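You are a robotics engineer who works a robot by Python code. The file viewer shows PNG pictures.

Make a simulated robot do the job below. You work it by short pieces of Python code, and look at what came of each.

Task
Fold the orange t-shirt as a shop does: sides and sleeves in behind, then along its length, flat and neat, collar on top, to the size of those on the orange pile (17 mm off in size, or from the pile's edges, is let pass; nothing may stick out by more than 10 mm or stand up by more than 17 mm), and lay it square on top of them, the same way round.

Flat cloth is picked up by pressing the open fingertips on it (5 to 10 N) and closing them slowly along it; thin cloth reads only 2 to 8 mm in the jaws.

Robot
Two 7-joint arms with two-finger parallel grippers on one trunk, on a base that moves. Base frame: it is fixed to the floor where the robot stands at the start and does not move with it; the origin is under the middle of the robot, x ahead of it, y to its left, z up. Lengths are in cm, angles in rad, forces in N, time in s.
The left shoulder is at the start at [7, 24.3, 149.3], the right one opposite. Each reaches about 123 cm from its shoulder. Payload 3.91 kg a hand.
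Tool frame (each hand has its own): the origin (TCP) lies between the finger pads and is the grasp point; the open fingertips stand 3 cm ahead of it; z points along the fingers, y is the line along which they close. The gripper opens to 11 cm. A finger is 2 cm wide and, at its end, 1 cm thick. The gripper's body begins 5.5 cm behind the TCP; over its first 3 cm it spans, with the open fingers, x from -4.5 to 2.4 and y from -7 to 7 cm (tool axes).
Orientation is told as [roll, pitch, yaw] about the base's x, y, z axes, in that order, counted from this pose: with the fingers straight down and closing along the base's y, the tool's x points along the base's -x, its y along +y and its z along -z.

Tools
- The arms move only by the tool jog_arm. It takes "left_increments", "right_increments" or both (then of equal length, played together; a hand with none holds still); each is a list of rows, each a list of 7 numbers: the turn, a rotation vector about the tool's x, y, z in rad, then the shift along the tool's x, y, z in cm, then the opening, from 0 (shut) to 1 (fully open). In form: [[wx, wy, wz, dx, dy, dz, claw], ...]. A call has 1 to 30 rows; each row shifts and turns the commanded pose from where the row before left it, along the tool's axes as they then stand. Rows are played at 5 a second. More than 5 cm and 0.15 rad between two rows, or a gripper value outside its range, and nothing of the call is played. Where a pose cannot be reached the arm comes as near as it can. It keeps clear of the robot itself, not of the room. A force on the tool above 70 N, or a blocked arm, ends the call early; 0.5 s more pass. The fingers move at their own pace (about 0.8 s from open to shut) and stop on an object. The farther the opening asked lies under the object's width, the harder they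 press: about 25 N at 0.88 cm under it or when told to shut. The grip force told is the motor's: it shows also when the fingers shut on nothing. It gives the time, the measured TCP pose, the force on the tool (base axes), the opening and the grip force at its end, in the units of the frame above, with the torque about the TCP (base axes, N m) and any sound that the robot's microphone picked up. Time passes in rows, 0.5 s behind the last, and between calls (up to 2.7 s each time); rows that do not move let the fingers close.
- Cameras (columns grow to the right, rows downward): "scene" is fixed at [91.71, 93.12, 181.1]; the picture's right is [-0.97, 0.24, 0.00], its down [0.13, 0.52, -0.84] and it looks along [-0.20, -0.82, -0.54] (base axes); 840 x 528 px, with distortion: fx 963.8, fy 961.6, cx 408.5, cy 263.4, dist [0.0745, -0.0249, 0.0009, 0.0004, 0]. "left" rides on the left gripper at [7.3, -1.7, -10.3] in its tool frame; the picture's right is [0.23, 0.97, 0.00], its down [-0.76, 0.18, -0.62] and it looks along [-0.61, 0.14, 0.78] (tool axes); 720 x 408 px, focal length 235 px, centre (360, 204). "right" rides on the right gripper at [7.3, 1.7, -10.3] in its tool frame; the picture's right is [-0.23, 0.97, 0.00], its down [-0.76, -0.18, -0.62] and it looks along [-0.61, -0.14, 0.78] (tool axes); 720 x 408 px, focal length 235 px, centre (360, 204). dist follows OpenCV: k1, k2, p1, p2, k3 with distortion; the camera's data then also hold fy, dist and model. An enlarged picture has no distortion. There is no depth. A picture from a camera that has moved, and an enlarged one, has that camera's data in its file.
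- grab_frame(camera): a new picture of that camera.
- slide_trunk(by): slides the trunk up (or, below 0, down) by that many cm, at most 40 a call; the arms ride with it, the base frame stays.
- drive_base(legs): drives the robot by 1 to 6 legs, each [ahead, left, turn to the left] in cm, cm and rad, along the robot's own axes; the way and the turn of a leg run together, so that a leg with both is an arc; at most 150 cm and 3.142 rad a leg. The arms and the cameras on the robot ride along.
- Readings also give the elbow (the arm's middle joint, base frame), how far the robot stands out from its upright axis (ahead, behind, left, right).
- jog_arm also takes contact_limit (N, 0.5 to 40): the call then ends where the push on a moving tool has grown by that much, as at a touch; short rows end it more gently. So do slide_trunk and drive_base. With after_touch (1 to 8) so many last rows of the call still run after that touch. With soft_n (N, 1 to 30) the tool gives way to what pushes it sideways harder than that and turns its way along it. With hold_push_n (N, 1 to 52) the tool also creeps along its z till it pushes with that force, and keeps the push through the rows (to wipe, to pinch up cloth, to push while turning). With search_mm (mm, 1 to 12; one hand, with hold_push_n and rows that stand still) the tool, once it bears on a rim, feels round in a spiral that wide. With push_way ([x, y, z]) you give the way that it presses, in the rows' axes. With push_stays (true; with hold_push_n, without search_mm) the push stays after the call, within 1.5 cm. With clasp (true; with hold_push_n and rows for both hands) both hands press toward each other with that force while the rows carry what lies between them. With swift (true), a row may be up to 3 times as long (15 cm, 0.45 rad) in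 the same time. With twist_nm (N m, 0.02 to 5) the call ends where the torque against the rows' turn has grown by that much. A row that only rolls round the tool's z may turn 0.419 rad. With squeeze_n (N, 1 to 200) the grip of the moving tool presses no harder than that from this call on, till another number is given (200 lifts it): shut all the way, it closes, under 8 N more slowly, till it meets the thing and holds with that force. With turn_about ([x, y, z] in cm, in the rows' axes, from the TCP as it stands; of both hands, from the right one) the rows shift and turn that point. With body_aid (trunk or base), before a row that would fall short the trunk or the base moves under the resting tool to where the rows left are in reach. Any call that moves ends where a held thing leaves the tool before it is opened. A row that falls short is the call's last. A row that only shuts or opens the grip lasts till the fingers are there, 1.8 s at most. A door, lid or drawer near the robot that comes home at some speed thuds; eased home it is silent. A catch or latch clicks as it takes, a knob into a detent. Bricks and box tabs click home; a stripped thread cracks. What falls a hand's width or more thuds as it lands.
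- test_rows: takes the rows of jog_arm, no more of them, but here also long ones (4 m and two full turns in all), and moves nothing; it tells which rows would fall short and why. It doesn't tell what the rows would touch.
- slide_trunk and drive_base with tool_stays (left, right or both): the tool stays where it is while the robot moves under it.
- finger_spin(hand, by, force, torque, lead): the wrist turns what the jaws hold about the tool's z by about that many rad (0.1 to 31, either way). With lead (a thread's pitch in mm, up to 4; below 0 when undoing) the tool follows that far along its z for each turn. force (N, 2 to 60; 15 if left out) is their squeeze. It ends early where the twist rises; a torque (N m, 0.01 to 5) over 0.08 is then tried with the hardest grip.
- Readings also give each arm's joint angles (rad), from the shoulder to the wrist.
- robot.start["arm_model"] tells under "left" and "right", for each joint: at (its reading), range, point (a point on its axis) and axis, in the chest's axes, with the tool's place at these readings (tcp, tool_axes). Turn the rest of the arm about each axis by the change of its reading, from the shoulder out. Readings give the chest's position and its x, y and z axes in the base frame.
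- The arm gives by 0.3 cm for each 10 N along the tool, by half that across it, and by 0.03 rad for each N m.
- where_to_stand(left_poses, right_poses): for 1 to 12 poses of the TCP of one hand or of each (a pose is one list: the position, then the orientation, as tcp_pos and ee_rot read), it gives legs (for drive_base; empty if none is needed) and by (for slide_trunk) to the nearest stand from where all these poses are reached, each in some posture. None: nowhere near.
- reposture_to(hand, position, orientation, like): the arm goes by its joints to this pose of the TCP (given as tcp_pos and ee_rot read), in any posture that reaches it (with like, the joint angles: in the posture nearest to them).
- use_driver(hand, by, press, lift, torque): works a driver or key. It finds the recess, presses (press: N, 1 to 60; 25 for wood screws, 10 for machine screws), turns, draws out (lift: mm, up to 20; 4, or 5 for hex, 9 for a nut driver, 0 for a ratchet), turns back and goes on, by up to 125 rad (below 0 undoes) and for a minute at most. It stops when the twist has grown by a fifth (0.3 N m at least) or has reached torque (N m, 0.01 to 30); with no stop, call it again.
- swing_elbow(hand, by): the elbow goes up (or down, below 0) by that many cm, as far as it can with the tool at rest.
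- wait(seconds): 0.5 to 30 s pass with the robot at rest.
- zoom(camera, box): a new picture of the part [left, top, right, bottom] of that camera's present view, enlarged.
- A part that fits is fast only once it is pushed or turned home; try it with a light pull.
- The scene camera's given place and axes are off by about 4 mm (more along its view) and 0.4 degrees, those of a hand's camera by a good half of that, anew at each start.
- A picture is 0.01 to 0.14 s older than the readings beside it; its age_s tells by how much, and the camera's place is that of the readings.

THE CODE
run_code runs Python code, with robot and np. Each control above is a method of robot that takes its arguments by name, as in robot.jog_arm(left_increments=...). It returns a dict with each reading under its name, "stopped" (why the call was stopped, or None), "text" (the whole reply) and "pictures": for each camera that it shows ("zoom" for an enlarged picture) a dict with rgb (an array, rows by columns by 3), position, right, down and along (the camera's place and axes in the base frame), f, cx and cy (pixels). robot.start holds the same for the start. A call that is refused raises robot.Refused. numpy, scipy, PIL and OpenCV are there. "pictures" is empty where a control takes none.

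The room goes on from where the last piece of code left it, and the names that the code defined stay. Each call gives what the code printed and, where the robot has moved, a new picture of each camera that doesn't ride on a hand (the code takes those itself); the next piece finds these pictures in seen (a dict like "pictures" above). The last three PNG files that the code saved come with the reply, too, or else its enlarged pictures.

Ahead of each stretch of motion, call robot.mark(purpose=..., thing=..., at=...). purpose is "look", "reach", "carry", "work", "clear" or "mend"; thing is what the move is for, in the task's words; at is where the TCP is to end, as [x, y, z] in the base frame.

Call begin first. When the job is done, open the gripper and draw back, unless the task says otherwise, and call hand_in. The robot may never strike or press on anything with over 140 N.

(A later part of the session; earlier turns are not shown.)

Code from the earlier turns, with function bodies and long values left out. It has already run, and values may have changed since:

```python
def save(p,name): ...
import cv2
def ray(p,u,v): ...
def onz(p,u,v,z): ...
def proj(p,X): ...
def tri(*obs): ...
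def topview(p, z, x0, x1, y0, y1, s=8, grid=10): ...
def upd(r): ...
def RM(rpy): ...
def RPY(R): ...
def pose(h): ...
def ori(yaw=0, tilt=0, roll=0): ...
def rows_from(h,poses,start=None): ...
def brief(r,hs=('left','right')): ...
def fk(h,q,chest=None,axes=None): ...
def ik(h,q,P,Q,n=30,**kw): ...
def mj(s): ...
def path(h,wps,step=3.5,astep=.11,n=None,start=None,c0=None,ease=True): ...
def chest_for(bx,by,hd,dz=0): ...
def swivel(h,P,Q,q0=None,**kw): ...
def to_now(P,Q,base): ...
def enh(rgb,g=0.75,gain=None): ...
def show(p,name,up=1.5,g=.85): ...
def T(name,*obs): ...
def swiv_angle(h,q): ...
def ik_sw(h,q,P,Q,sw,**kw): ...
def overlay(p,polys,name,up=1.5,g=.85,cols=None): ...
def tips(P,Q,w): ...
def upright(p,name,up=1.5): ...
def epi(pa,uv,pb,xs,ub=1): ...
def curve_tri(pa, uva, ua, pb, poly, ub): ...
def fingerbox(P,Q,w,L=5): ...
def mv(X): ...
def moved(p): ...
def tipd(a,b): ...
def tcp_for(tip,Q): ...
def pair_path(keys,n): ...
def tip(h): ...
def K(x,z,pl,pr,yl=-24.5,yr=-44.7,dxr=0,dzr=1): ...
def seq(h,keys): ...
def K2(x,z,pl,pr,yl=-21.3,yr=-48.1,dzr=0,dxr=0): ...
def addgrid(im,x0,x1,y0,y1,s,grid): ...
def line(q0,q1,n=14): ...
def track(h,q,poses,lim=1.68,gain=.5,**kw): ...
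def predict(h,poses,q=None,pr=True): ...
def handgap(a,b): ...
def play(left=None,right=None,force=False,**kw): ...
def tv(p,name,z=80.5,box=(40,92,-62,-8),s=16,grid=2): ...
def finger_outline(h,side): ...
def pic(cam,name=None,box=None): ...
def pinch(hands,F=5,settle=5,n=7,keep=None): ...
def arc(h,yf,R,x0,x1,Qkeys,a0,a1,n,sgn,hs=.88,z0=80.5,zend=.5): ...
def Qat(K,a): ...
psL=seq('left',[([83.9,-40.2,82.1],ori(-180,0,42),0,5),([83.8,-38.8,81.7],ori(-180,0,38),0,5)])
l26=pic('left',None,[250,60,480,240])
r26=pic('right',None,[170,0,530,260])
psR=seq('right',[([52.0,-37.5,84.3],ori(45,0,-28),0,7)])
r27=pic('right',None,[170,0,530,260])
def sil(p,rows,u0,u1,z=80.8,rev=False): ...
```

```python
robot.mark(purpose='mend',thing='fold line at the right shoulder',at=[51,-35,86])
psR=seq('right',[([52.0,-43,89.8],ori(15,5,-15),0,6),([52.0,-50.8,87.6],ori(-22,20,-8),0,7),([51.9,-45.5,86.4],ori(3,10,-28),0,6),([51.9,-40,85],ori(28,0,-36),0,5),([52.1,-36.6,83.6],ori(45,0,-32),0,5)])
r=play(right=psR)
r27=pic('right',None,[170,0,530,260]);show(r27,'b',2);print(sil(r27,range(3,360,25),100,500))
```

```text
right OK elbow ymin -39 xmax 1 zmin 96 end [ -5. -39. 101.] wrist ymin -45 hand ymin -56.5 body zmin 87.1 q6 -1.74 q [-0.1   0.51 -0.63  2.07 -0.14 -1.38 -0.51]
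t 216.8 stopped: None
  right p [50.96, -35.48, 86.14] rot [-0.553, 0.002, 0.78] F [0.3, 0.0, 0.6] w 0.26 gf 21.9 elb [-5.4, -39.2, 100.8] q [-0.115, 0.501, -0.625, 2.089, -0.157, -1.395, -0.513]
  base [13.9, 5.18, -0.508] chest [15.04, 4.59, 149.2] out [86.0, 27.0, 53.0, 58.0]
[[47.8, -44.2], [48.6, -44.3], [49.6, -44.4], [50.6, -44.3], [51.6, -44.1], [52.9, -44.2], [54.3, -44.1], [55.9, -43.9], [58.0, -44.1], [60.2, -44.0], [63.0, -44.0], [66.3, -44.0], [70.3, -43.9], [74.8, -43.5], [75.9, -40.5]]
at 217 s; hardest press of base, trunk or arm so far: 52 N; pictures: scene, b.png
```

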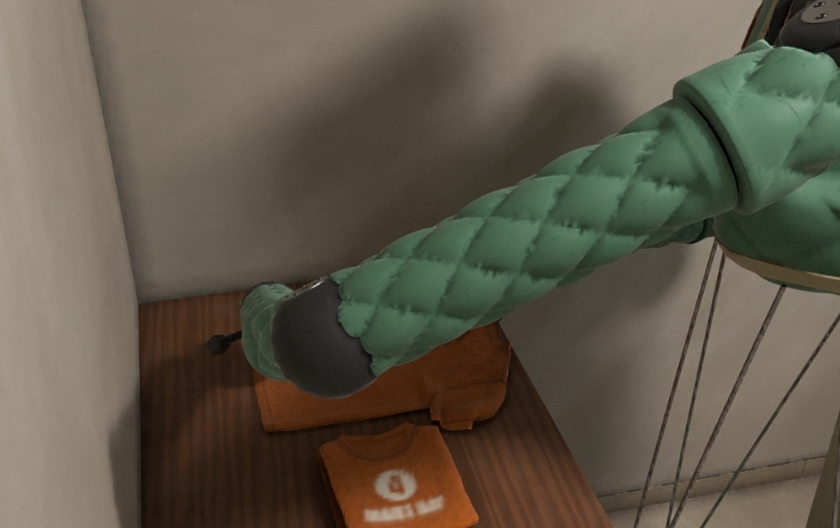

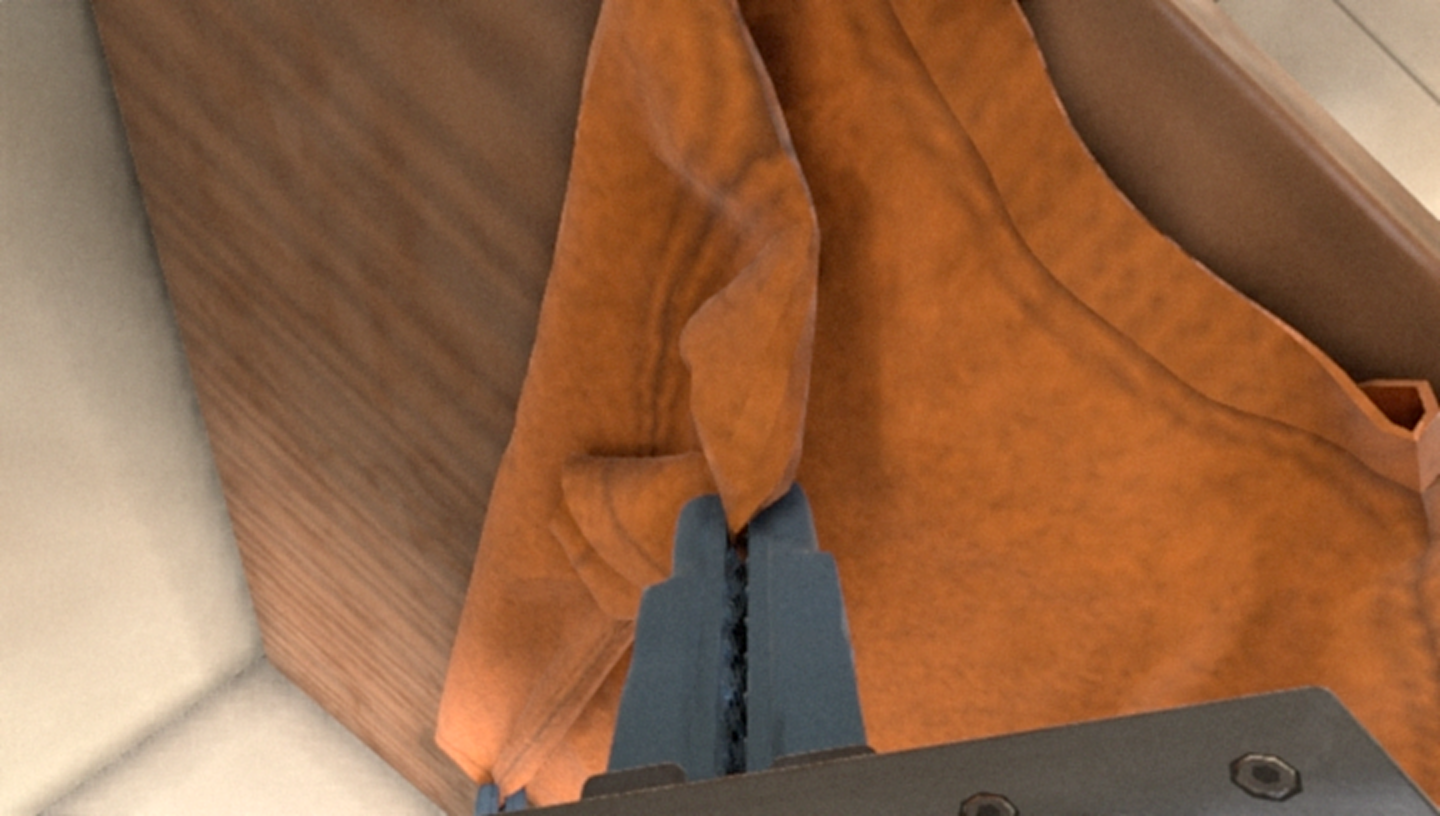

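```python
robot.mark(purpose='work',thing='fold the right side and sleeve in',at=[51,-33.5,84.5])
psR=seq('right',[([52.3,-34.7,81.9],ori(50,0,-30),0,4),(None,None,.17,2),([51.3,-33.2,83.5],None,.2,2)])
psL=seq('left',[([83.8,-38.8,81.4],ori(-180,0,38),0,4),(None,None,.17,2),([83.8,-36.8,83.0],None,.2,2)])
r=play(left=psL,right=psR)
robot.mark(purpose='clear',thing='orange t-shirt',at=[52,-36,93])
psR=seq('right',[([51,-33,87],ori(40,5,-20),.3,3),([52,-37,90.5],ori(10,8,0),.4,7)])
psL=seq('left',[([83.8,-35,87],ori(-180,0,25),.3,3),([84,-27,100],ori(-180,-5,0),.6,7)])
r=play(left=psL,right=psR)
l28=pic('left','a');r28=pic('right',None,[170,20,530,224]);show(r28,'b');s28=pic('scene',None,[235,260,535,440]);show(s28,'c',1.3)
```

```text
left OK elbow ymin 17 xmax 81 zmin 125 end [ 81.  20. 126.] wrist ymin -25 hand ymin -40.3 body zmin 83.8 q6 -0.40 q [ 1.1   0.46 -1.83  1.38  1.17 -0.4  -1.54]
right OK elbow ymin -40 xmax -5 zmin 101 end [ -5. -39. 101.] wrist ymin -28 hand ymin -41.4 body zmin 85.8 q6 -1.38 q [-0.11  0.51 -0.66  2.1  -0.12 -1.38 -0.56]
t 219.7 stopped: None
  left p [83.84, -34.93, 85.34] rot [0.66, 0.0, -3.142] F [-1.2, 0.1, 0.8] w 2.21 gf 0.1 elb [80.9, 20.5, 125.9] q [1.1, 0.475, -1.813, 1.412, 1.131, -0.414, -1.508]
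  right p [50.19, -32.31, 86.03] rot [-0.527, 0.003, 0.874] F [0.2, 0.1, 0.8] w 2.23 gf 0.1 elb [-5.9, -39.3, 101.0] q [-0.12, 0.51, -0.67, 2.112, -0.138, -1.388, -0.56]
  base [13.9, 5.18, -0.508] chest [15.05, 4.59, 149.2] out [85.0, 27.0, 55.0, 58.0]
left OK elbow ymin 19 xmax 86 zmin 127 end [ 86.  19. 142.] wrist ymin -27 hand ymin -38.1 body zmin 87.5 q6 -1.18 q [ 1.46  0.48 -1.94  1.66  1.33 -1.18 -1.37]
right OK elbow ymin -39 xmax 1 zmin 97 end [  1. -33.  97.] wrist ymin -38 hand ymin -44.6 body zmin 89.0 q6 -1.81 q [-0.06  0.3  -0.28  2.11  0.33 -1.81 -0.24]
t 222.9 stopped: None
  left p [83.78, -26.97, 102.98] rot [0.0, 0.084, 3.138] F [-1.0, 0.1, -0.4] w 6.65 gf 0.0 elb [85.7, 19.1, 142.6] q [1.464, 0.496, -1.939, 1.686, 1.321, -1.182, -1.361]
  right p [51.54, -37.03, 93.48] rot [0.002, -0.138, 0.176] F [-0.4, 0.3, 0.3] w 4.22 gf 0.2 elb [1.0, -31.9, 97.0] q [-0.077, 0.291, -0.278, 2.136, 0.314, -1.824, -0.253]
  base [13.9, 5.18, -0.508] chest [15.15, 4.64, 149.09] out [84.0, 27.0, 56.0, 47.0]
at 223 s; hardest press of base, trunk or arm so far: 52 N; pictures: scene, a.png, b.png, c.png
```

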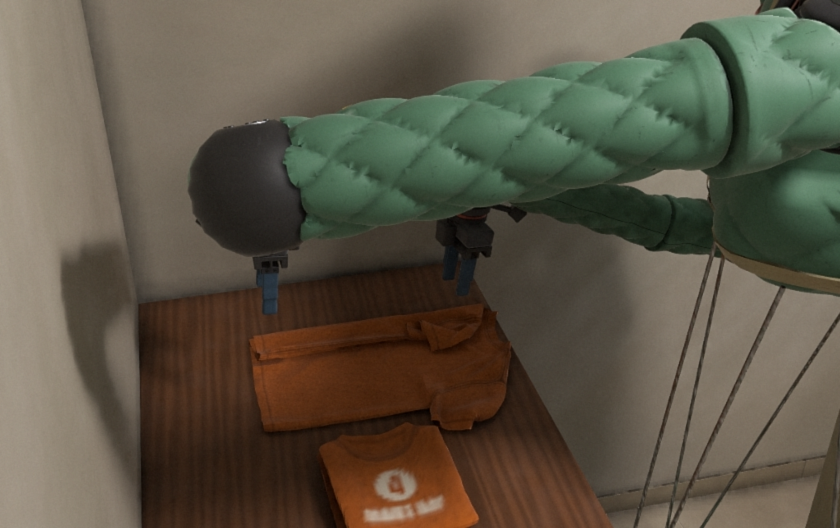

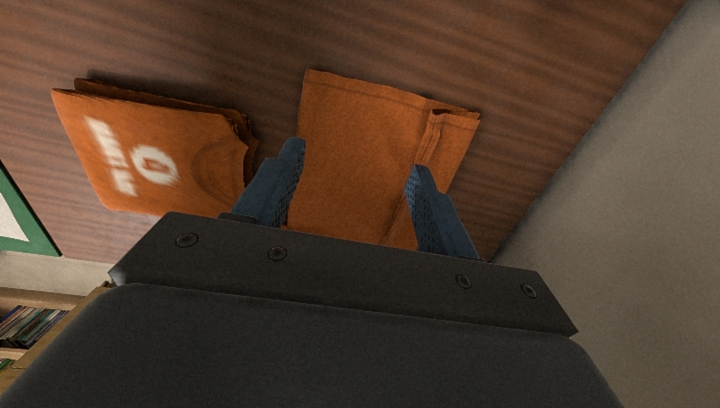

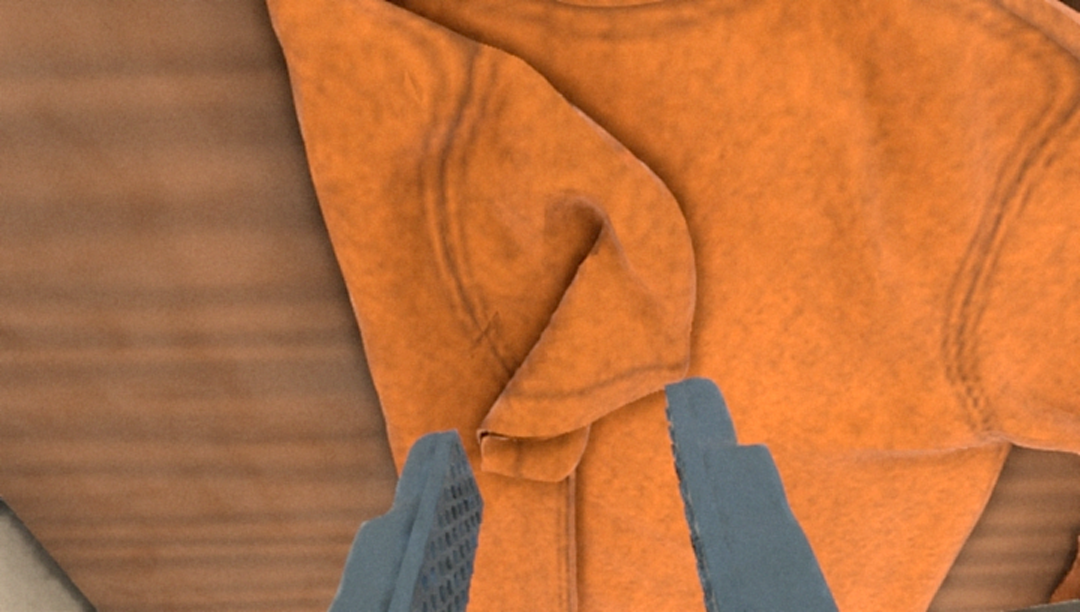

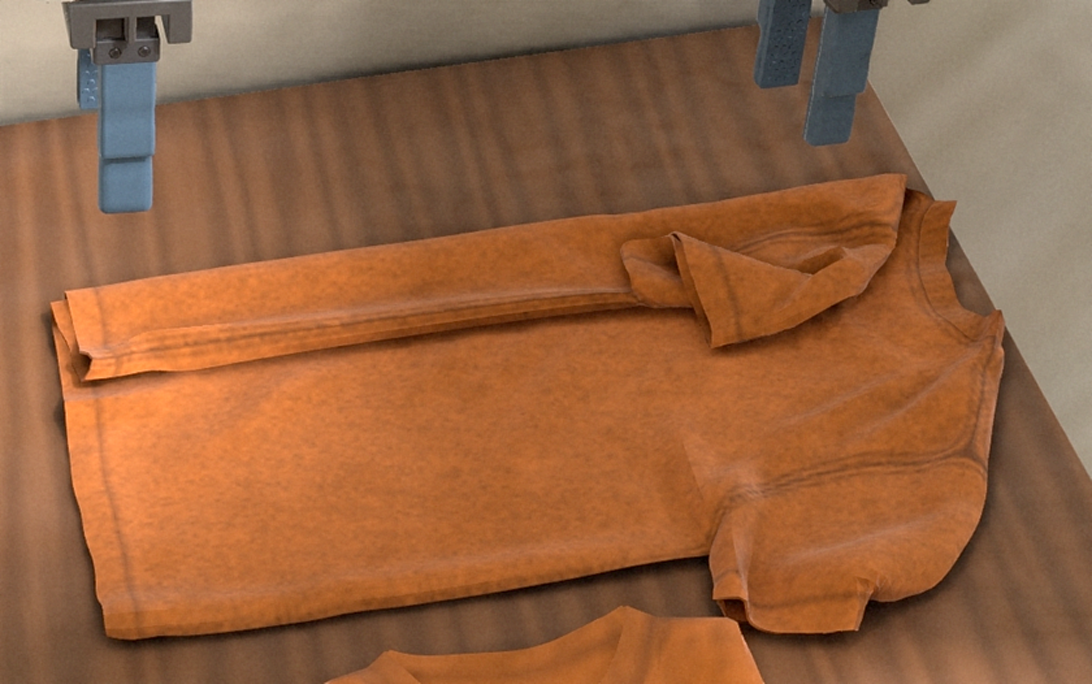

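```python
s29=pic('scene',None,[395,300,495,362]);show(s29,'a',1.4)
r29=pic('right',None,[300,55,440,190]);show(r29,'b',1.7)
s30=pic('scene',None,[240,320,330,376]);show(s30,'c',1.2)
T('top corner',(r28,685/1.5,372/1.5),(s28,712/1.3,347/1.3));T('apex',(r28,481/1.5,433/1.5),(s28,675/1.3,233/1.3))
T('low1',(r28,485/1.5,470/1.5),(s28,622/1.3,248/1.3));T('low2',(r28,562/1.5,480/1.5),(s28,637/1.3,298/1.3));T('pleat root',(r28,590/1.5,205/1.5),(s28,835/1.3,245/1.3))
T('hem flap corner',(l28,433,113),(s28,85/1.3,375/1.3));T('hem fold',(l28,480,113),(s28,52/1.3,303/1.3))
```

```text
top corner [ 56.9 -32.8  80.7] [0.12 0.12]
apex [ 57.2 -39.9  82.6] [0.27 0.27]
low1 [ 59.7 -40.2  81.8] [0.13 0.13]
low2 [ 60.1 -37.1  81.6] [0.61 0.61]
pleat root [ 50.1 -36.1  83. ] [0.08 0.08]
hem flap corner [ 85.6 -36.8  81.5] [0.12 0.12]
hem fold [ 86.7 -43.2  81. ] [0.11 0.11]
at 223 s; hardest press of base, trunk or arm so far: 52 N; pictures: a.png, b.png, c.png
```

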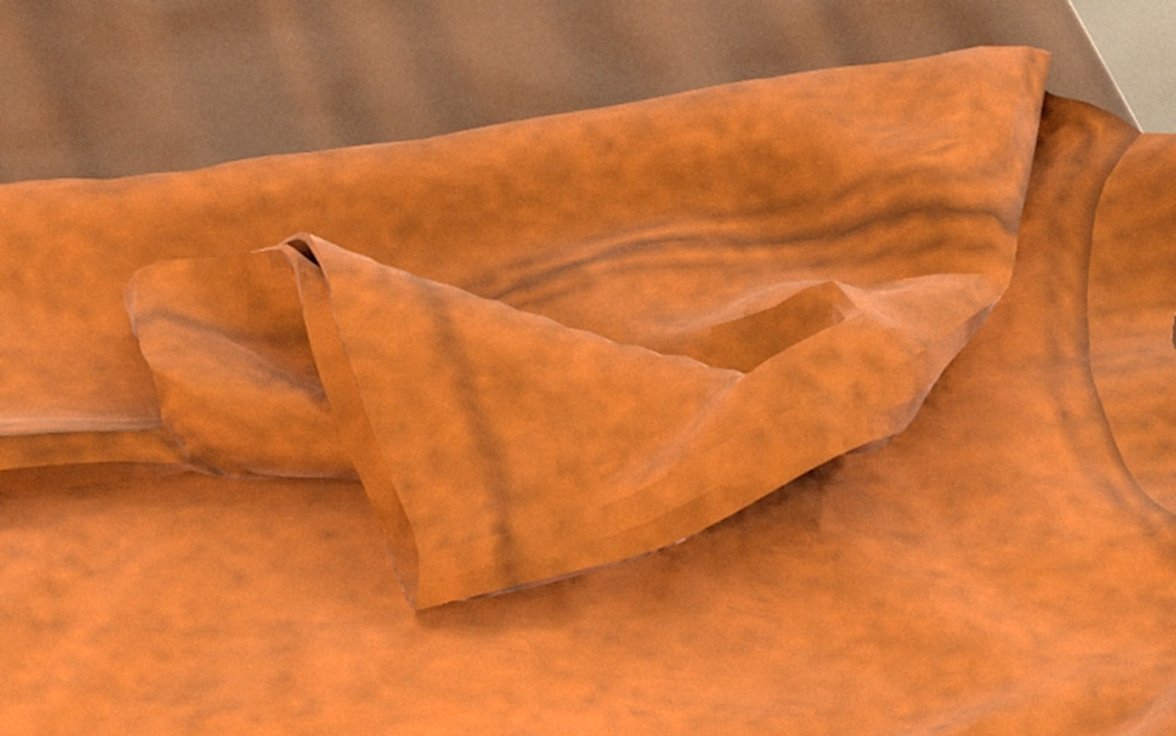

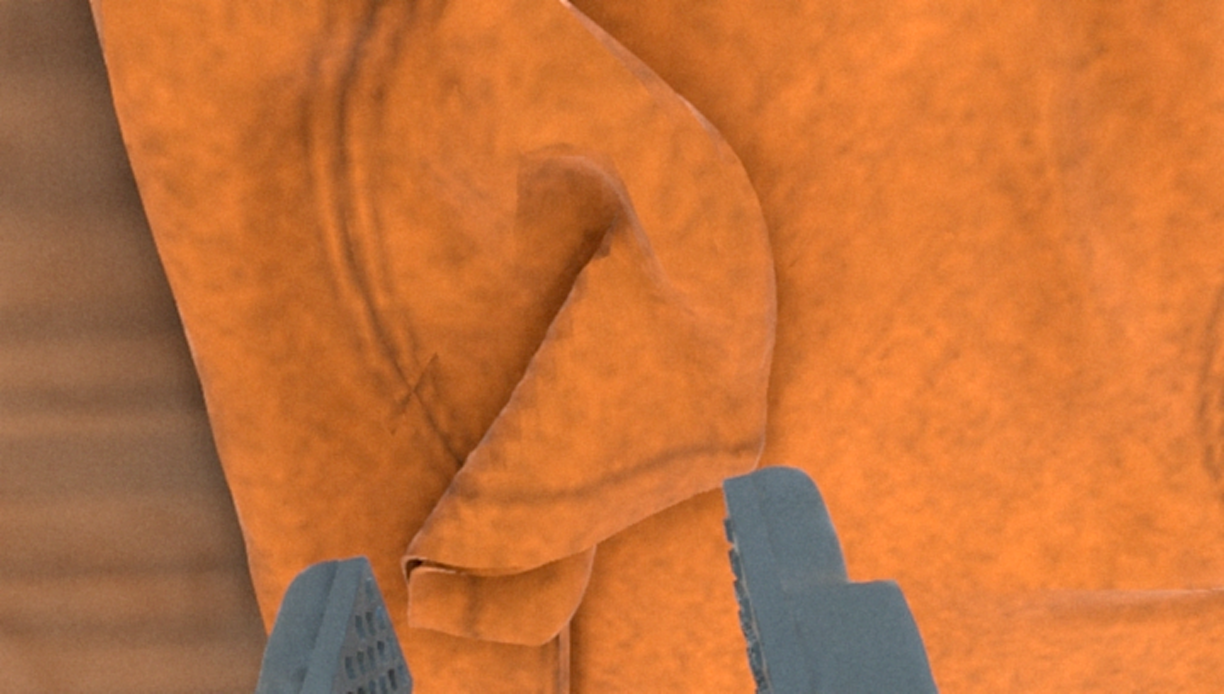

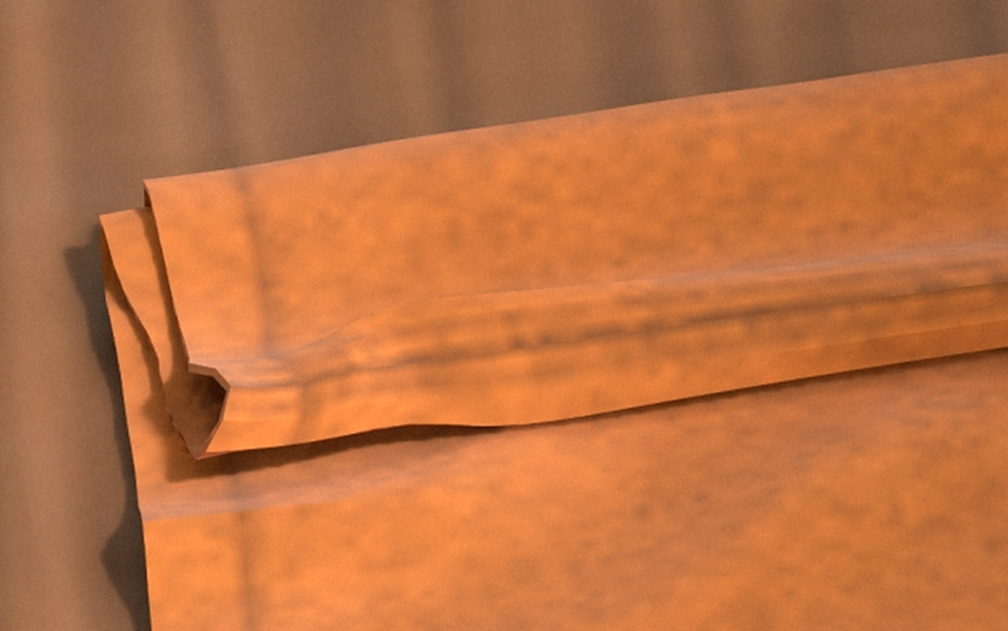

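```python
robot.mark(purpose='mend',thing='pleat in the right sleeve',at=[55.6,-33.1,83.6])
QR=ori(0,2,0)
psR=seq('right',[([55.5,-33.1,84],QR,.28,5),([55.6,-33.1,81.4],QR,.28,3),([55.6,-33.1,80.62],QR,.28,3)])
r=play(right=psR);print(tip('right'))
r30=pic('right',None,[220,80,500,239]);show(r30,'a');s30=pic('scene',None,[395,300,495,362]);show(s30,'b',1.2)
```

```text
right OK elbow ymin -32 xmax 6 zmin 96 end [  5. -29.  96.] wrist ymin -37 hand ymin -43.7 body zmin 89.0 q6 -1.81 q [-0.03  0.22 -0.39  1.89  0.2  -1.74 -0.06]
t 225.4 stopped: None
  right p [55.5, -33.12, 83.67] rot [-0.002, -0.037, -0.002] F [-0.4, 0.2, 2.1] w 3.02 gf 0.3 elb [4.9, -27.0, 95.7] q [-0.054, 0.18, -0.354, 1.911, 0.152, -1.749, -0.103]
  base [13.9, 5.18, -0.508] chest [15.19, 4.71, 149.16] out [84.0, 27.0, 56.0, 40.0]
[ 55.61096223 -33.12622193  80.67205926]
at 225 s; hardest press of base, trunk or arm so far: 52 N; pictures: scene, a.png, b.png
```

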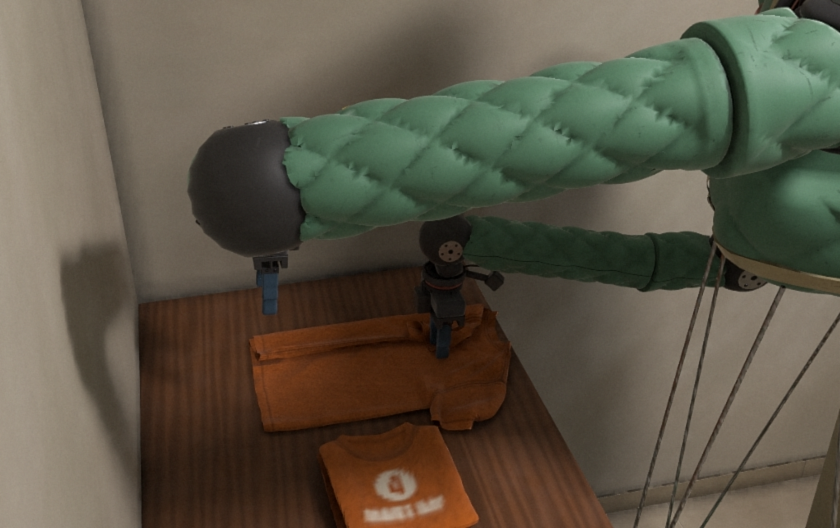

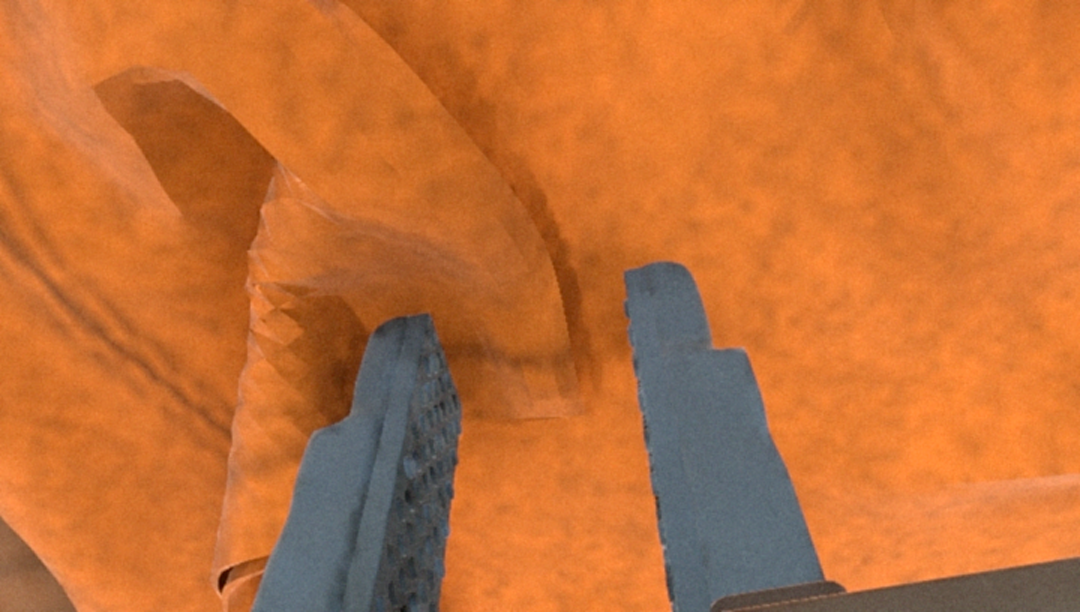

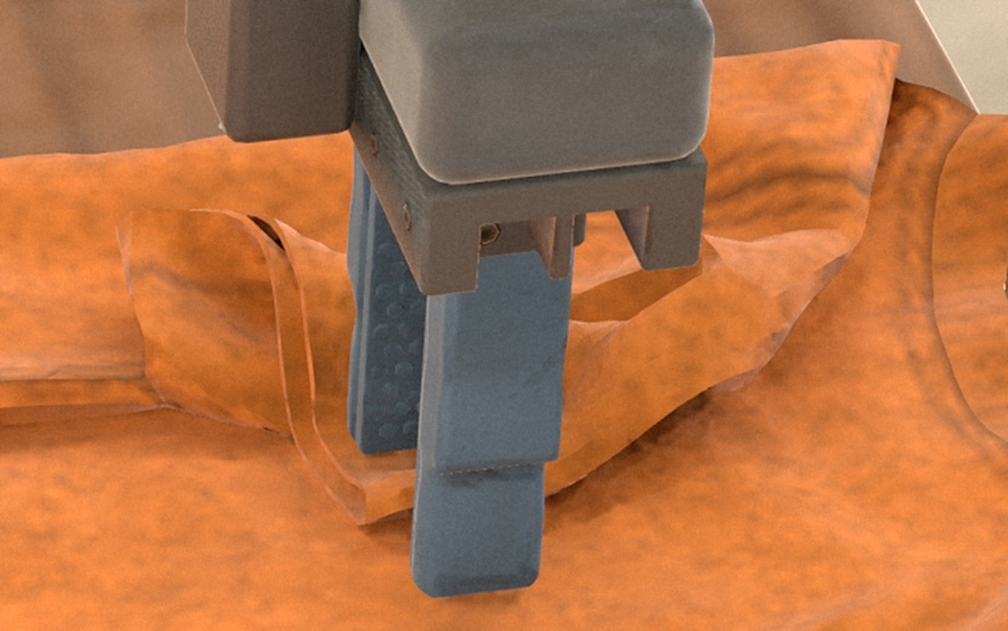

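```python
psR=seq('right',[([55.6,-33.15,80.58],ori(0,2,-2),None,1),([55.6,-34.2,80.58],None,0,6),(None,None,0,4)])
r=play(right=psR)
r30=pic('right',None,[220,80,500,239]);show(r30,'a')
if r['right_grip_width']>.12:
    psR=seq('right',[([55.3,-33.8,83.5],ori(12,0,-8),0,4),([54.5,-31.2,83.3],ori(38,0,-18),0,6)])
    r=play(right=psR)
    r31=pic('right',None,[170,0,530,260]);show(r31,'b',1.6);s30=pic('scene',None,[395,300,495,362]);show(s30,'c',1.2);print(sil(r31,range(3,330,30),100,500))
```

```text
right OK elbow ymin -28 xmax 6 zmin 96 end [  6. -28.  96.] wrist ymin -33 hand ymin -40.9 body zmin 88.7 q6 -1.74 q [-0.04  0.19 -0.36  1.89  0.14 -1.74 -0.11]
t 227.7 stopped: None
  right p [55.53, -34.02, 83.52] rot [-0.031, -0.031, 0.0] F [-0.5, 1.7, 2.4] w 0.26 gf 25.2 elb [5.0, -27.7, 95.8] q [-0.047, 0.19, -0.36, 1.904, 0.133, -1.747, -0.103]
  base [13.9, 5.18, -0.508] chest [15.19, 4.72, 149.15] out [84.0, 27.0, 56.0, 41.0]
right OK elbow ymin -37 xmax 6 zmin 96 end [  2. -37.  99.] wrist ymin -33 hand ymin -40.7 body zmin 89.2 q6 -1.79 q [-0.01  0.4  -0.65  2.02  0.03 -1.62 -0.45]
t 230.1 stopped: None
  right p [53.8, -30.55, 86.11] rot [-0.319, -0.007, 0.667] F [0.3, 0.0, 0.2] w 0.26 gf 25.2 elb [1.0, -37.2, 98.6] q [-0.016, 0.405, -0.66, 2.042, 0.016, -1.618, -0.44]
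  base [13.9, 5.18, -0.508] chest [15.14, 4.63, 149.15] out [84.0, 27.0, 56.0, 53.0]
[[51.8, -44.1], [52.7, -44.1], [53.8, -44.0], [54.9, -43.8], [56.3, -43.9], [57.9, -44.0], [59.7, -44.0], [61.8, -44.2], [64.3, -44.3], [66.9, -44.2], [70.1, -44.1]]
at 231 s; hardest press of base, trunk or arm so far: 52 N; pictures: scene, a.png, b.png, c.png
```

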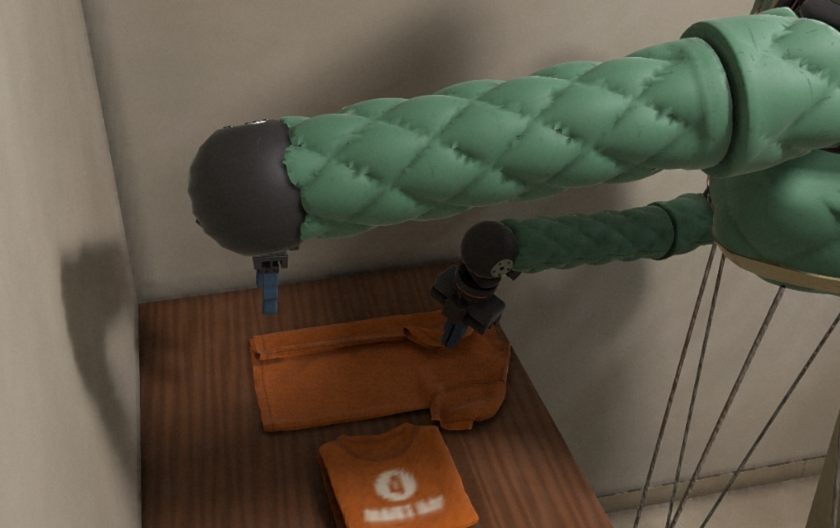

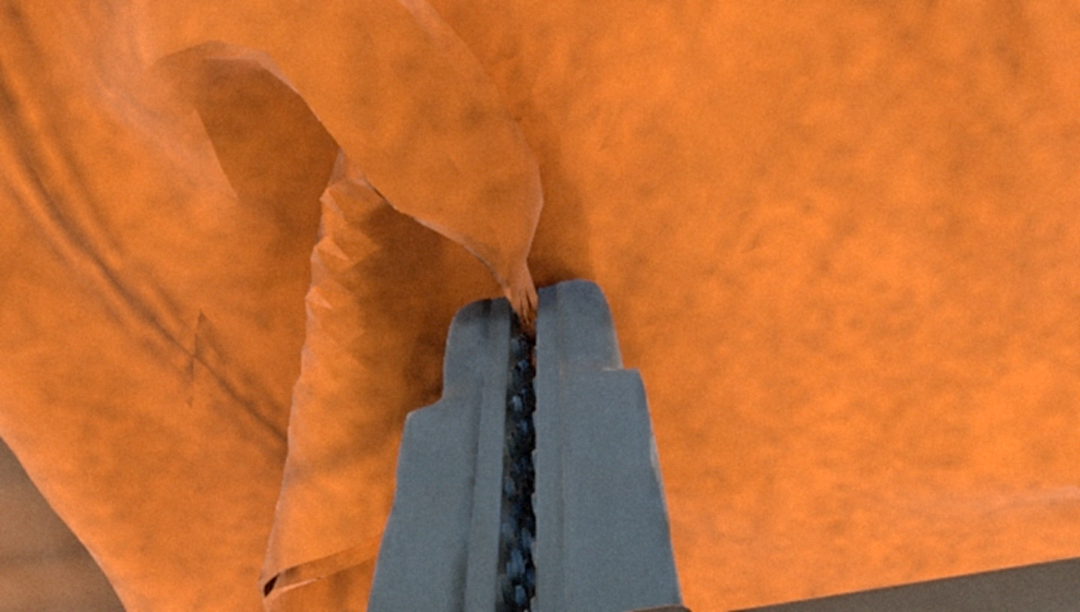

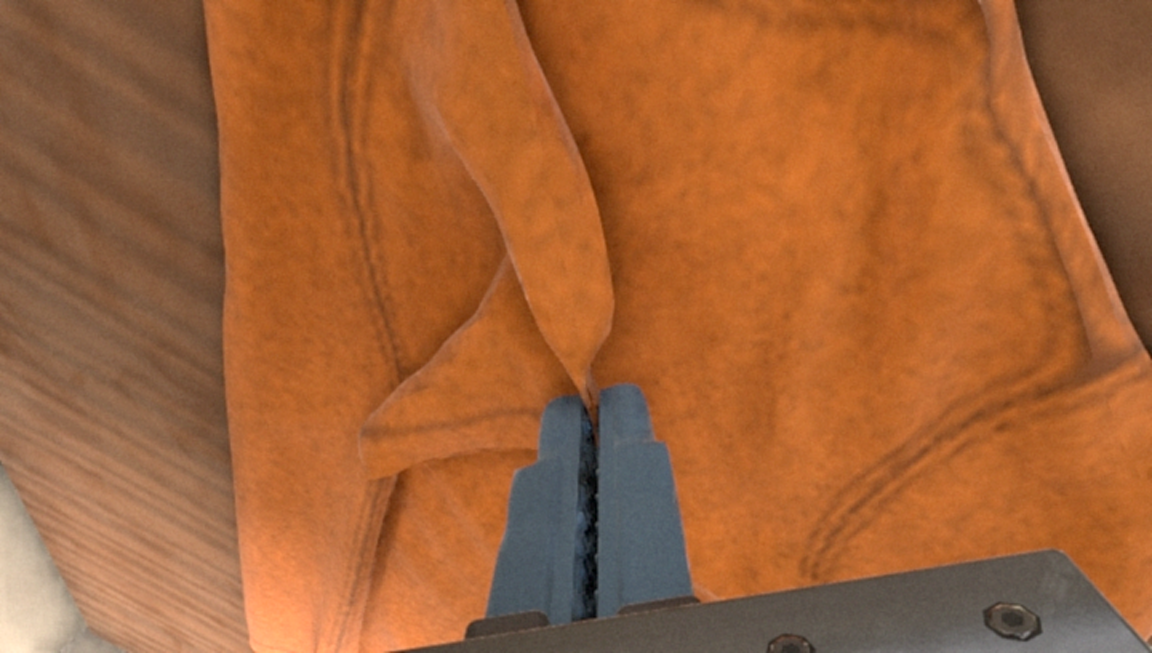

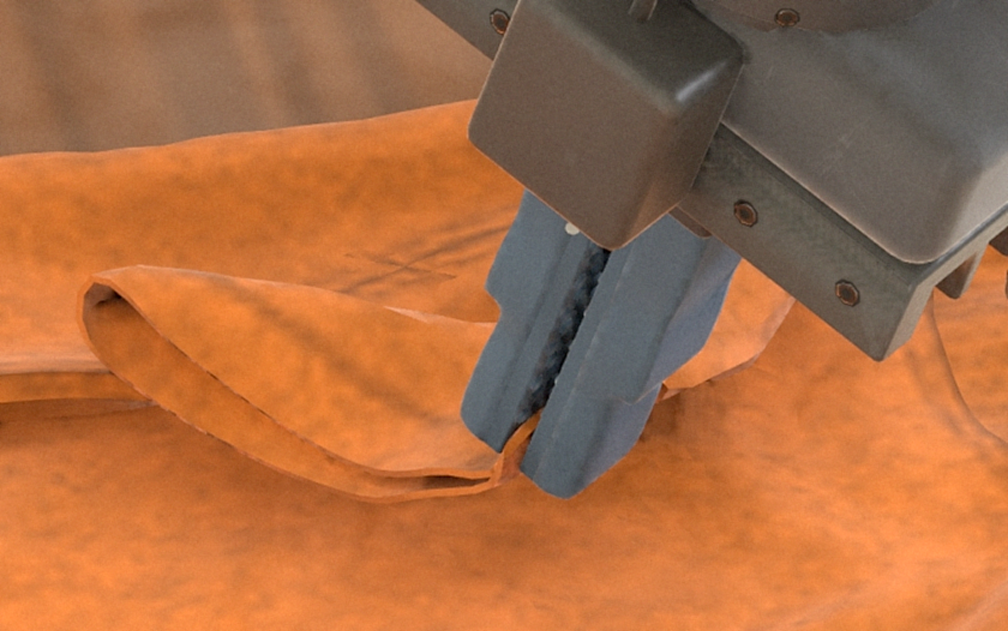

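```python
psR=seq('right',[([54.8,-29.2,82.2],ori(45,0,-26),0,6)])
r=play(right=psR)
r31=pic('right',None,[130,0,490,260]);show(r31,'b',1.6);s30=pic('scene',None,[395,300,495,362]);show(s30,'c',1.2);print(sil(r31,range(3,400,30),0,500))
```

```text
right OK elbow ymin -38 xmax 1 zmin 99 end [  0. -38.  99.] wrist ymin -25 hand ymin -37.0 body zmin 86.8 q6 -1.59 q [-0.02  0.43 -0.75  2.02 -0.11 -1.5  -0.46]
t 232.3 stopped: None
  right p [53.91, -28.29, 84.83] rot [-0.452, 0.002, 0.785] F [0.2, 0.1, 0.3] w 0.26 gf 25.0 elb [0.0, -37.8, 98.9] q [-0.024, 0.429, -0.754, 2.037, -0.12, -1.504, -0.457]
  base [13.9, 5.18, -0.508] chest [15.14, 4.67, 149.15] out [84.0, 27.0, 56.0, 54.0]
[[54.6, -43.6], [55.8, -43.7], [57.2, -43.9], [58.6, -43.8], [60.4, -44.1], [62.5, -44.4], [64.8, -44.4], [67.3, -44.2], [70.3, -44.1], [73.8, -43.8], [78.0, -43.4], [81.6, -41.7], [81.2, -36.8], [78.4, -30.6]]
at 232 s; hardest press of base, trunk or arm so far: 52 N; pictures: scene, b.png, c.png
```

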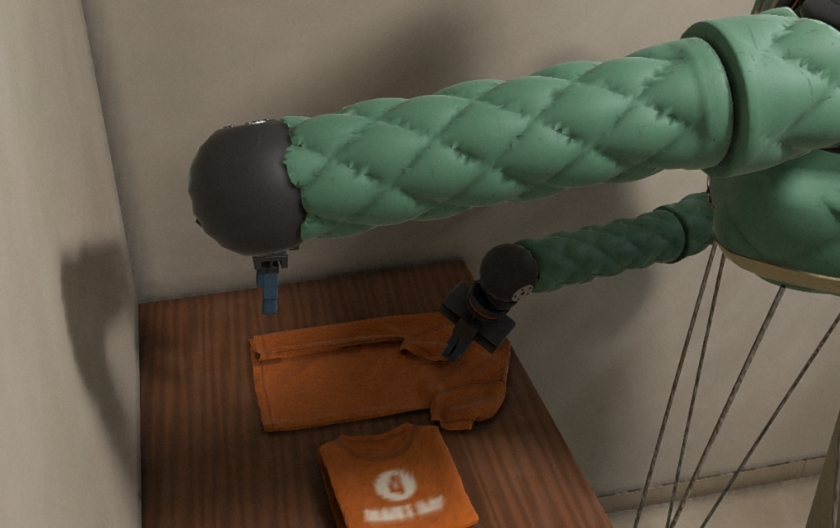

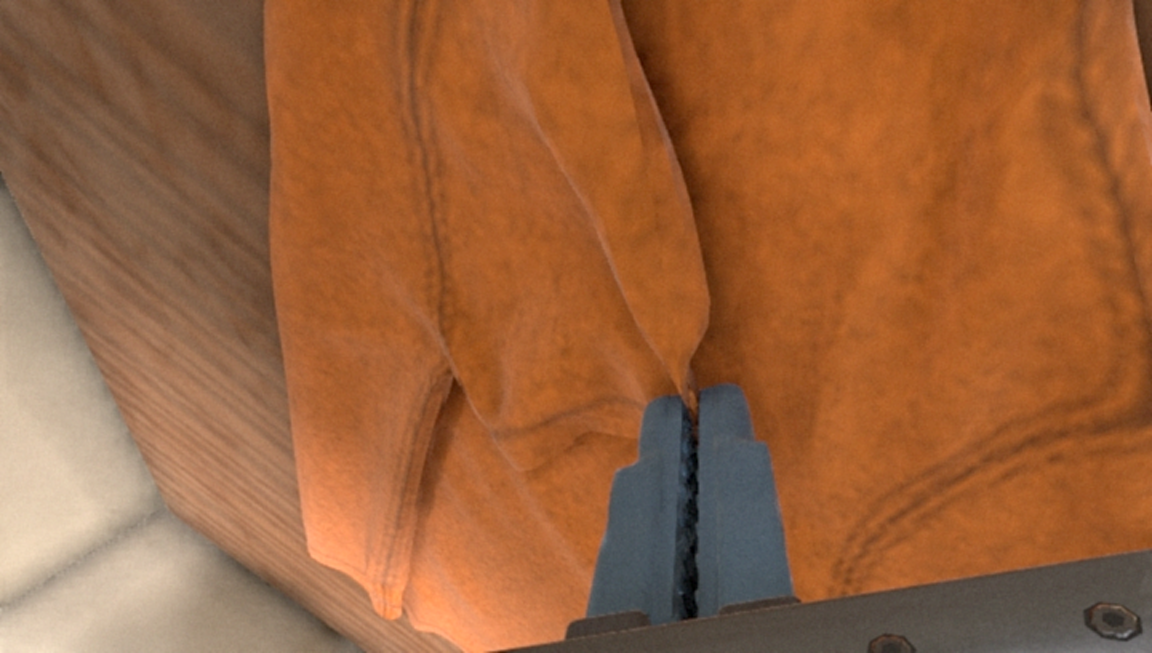

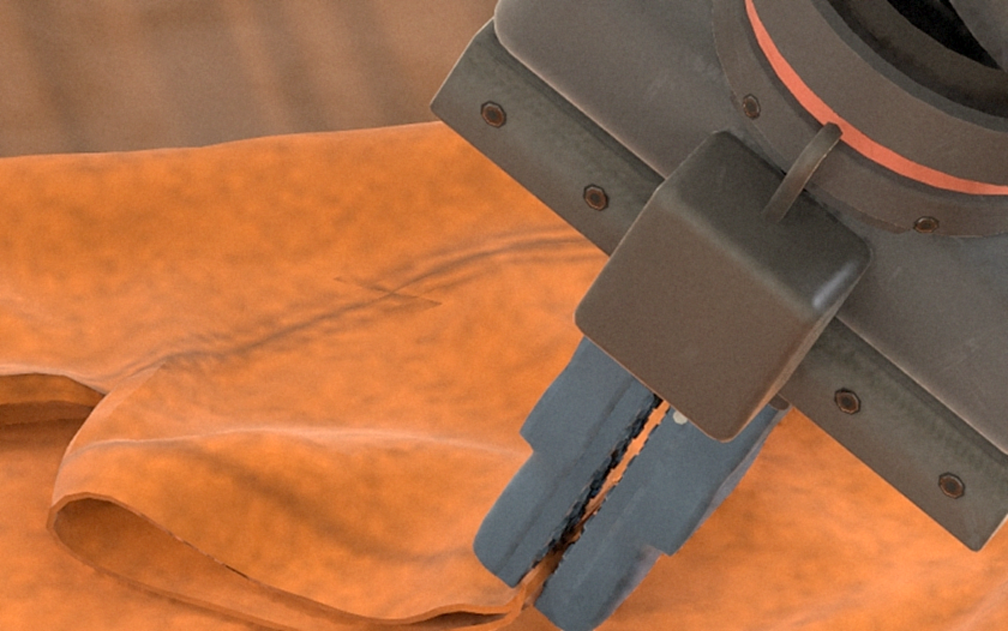

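```python
psR=seq('right',[([54.8,-29.5,81.2],ori(45,0,-28),0,2),(None,None,.15,2),([53.9,-28.3,83],None,.2,2)])
r=play(right=psR)
robot.mark(purpose='reach',thing='left side and sleeve of the orange t-shirt',at=[57.5,-14,88])
psR=seq('right',[([54,-25,86.5],ori(30,3,-18),.3,3),([57,-14,85.5],ori(-15,4,0),.34,8)])
psL=seq('left',[([83.5,-20,84],ori(-180,0,2),.33,11)])
r=play(left=psL,right=psR)
l32=pic('left',None,[180,40,540,244]);show(l32,'a');r32=pic('right',None,[180,40,540,244]);show(r32,'b');s32=pic('scene',None,[235,260,535,440]);show(s32,'c',1.3)
```

```text
right OK elbow ymin -38 xmax 0 zmin 99 end [ -1. -37.  99.] wrist ymin -22 hand ymin -35.1 body zmin 85.4 q6 -1.50 q [-0.04  0.43 -0.77  2.05 -0.16 -1.5  -0.44]
t 234.5 stopped: None
  right p [52.89, -27.28, 85.7] rot [-0.489, 0.002, 0.784] F [0.5, 0.0, 0.2] w 2.21 gf 0.0 elb [-1.1, -37.4, 99.0] q [-0.045, 0.435, -0.771, 2.07, -0.173, -1.508, -0.44]
  base [13.9, 5.18, -0.508] chest [15.1, 4.69, 149.15] out [84.0, 27.0, 56.0, 54.0]
left OK elbow ymin 19 xmax 86 zmin 133 end [ 84.  23. 133.] wrist ymin -26 hand ymin -33.3 body zmin 92.3 q6 -1.16 q [ 1.27  0.53 -1.99  1.56  1.27 -0.98 -1.47]
right OK elbow ymin -35 xmax 7 zmin 95 end [  7. -10.  96.] wrist ymin -20 hand ymin -32.7 body zmin 88.9 q6 -1.81 q [-0.17 -0.1  -0.49  1.99 -0.19 -1.81  0.17]
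t 237.2 stopped: None
  left p [83.52, -19.92, 87.01] rot [0.037, 0.005, 3.142] F [-0.8, 0.1, -0.2] w 3.65 gf 0.0 elb [84.0, 22.9, 133.9] q [1.278, 0.545, -1.995, 1.583, 1.248, -0.979, -1.445]
  right p [56.86, -13.93, 88.44] rot [-0.002, -0.07, -0.26] F [-0.3, 0.1, 0.3] w 3.62 gf 0.1 elb [6.3, -10.6, 95.8] q [-0.176, -0.091, -0.506, 2.002, -0.188, -1.812, 0.185]
  base [13.9, 5.18, -0.508] chest [15.21, 4.98, 149.15] out [81.0, 27.0, 59.0, 31.0]
at 237 s; hardest press of base, trunk or arm so far: 52 N; pictures: scene, a.png, b.png, c.png
```

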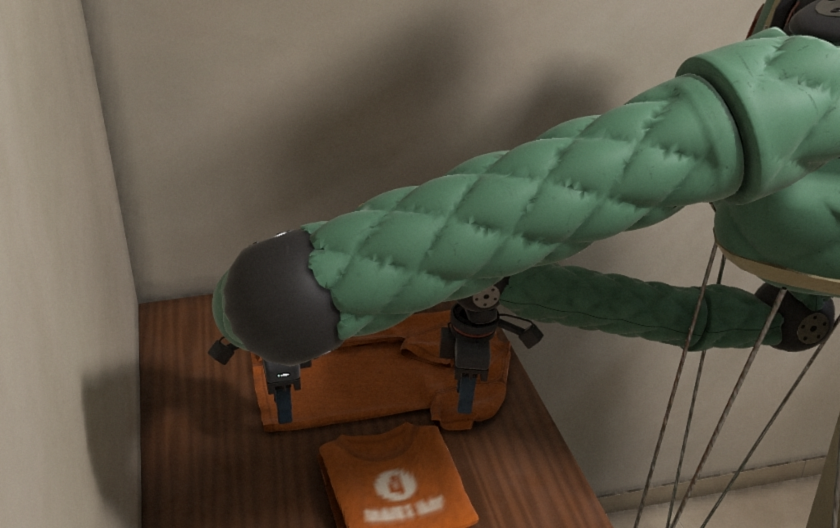

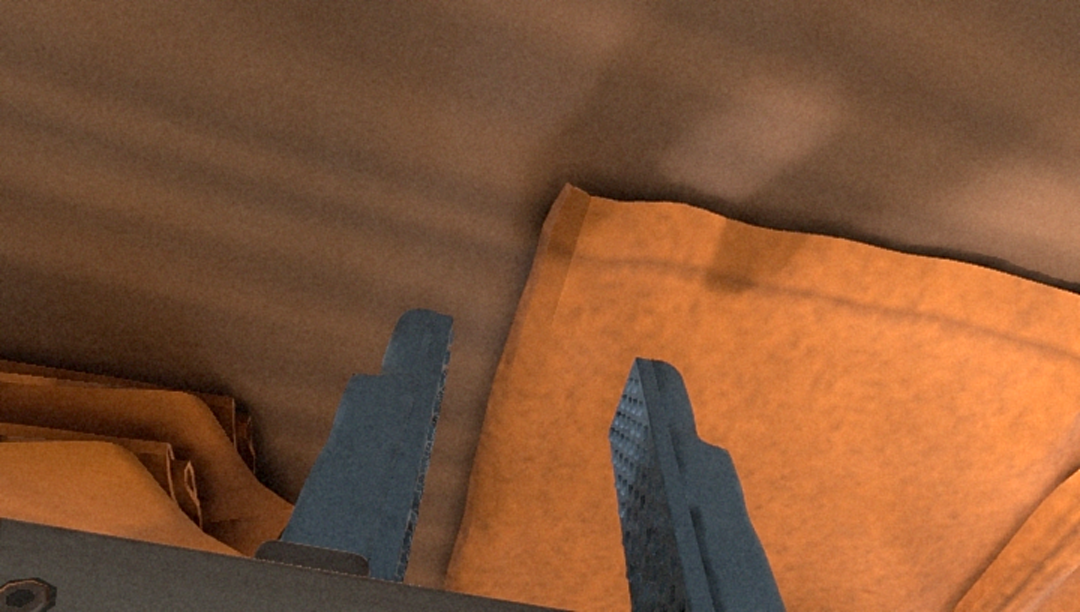

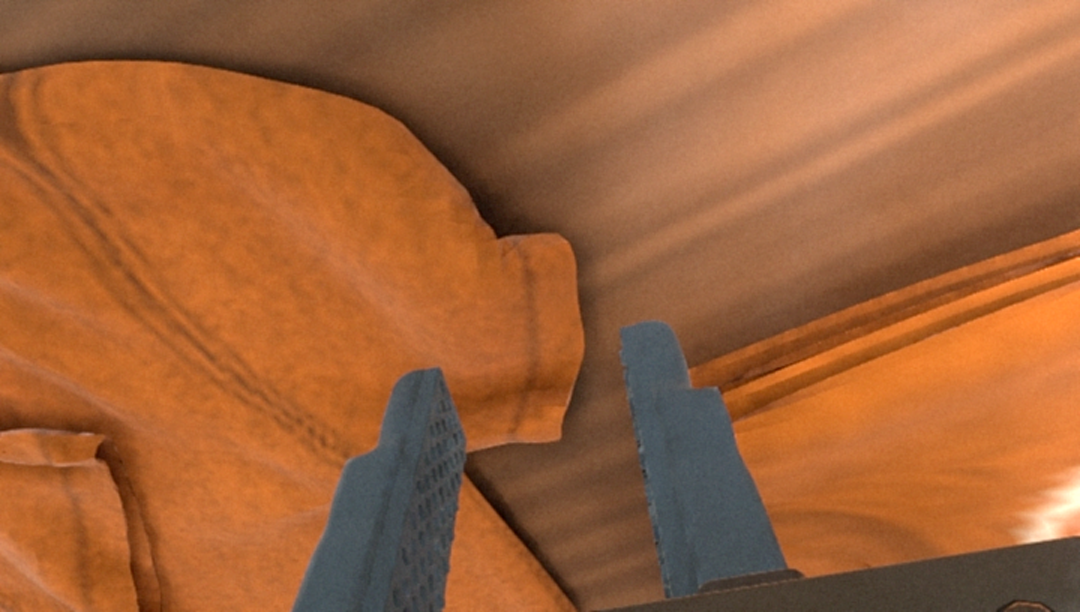

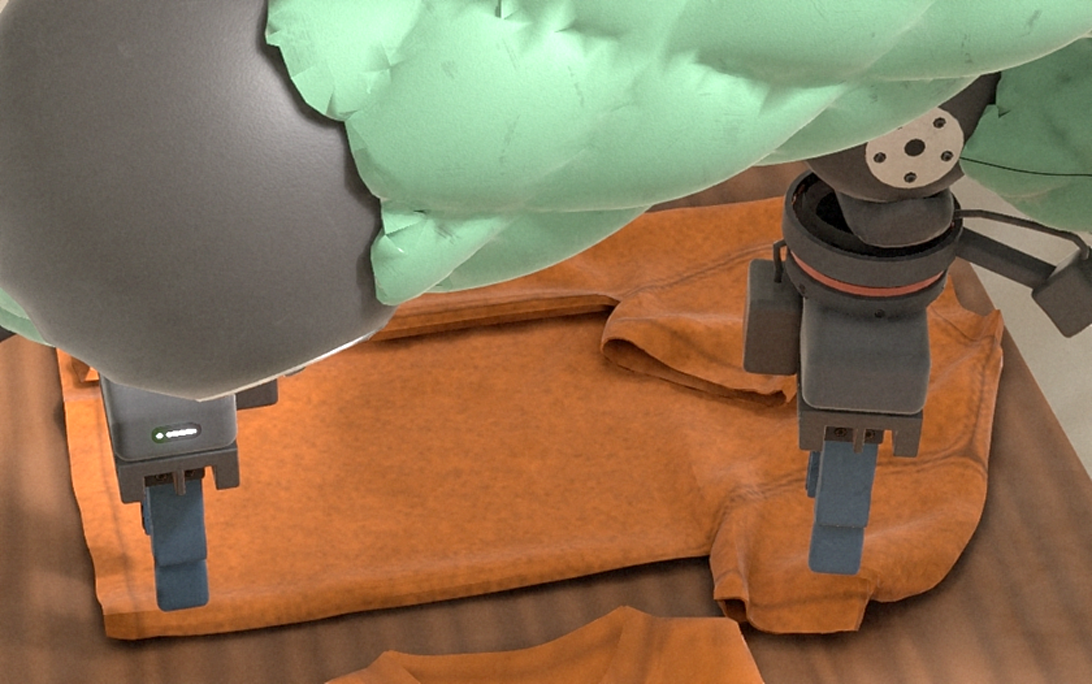

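```python
for uv in [(570,183),(520,300),(480,440)]: print('L',onz(l32,uv[0]/1.5,uv[1]/1.5,80.6).round(1))
for uv in [(570,240),(583,340),(562,438),(500,237),(400,120)]: print('R',onz(r32,uv[0]/1.5,uv[1]/1.5,80.6).round(1))
QL=ori(-180,0,2);tL=np.array([83.6,-19.7,80.3]);QR=ori(-17,2,-2);tR=np.array([57.2,-13.3,80.3])
overlay(l32,tips(tcp_for(tL,QL),QL,3.6),'a');overlay(r32,tips(tcp_for(tR,QR),QR,3.6),'b')
```

```text
L [ 86.8 -20.   80.6]
L [ 83.9 -19.5  80.6]
L [ 79.5 -19.3  80.6]
R [ 56.6 -12.8  80.6]
R [ 59.4 -13.7  80.6]
R [ 62.2 -15.8  80.6]
R [ 55.7 -14.3  80.6]
R [ 52.3 -15.   80.6]
at 237 s; hardest press of base, trunk or arm so far: 52 N; pictures: a.png, b.png
```

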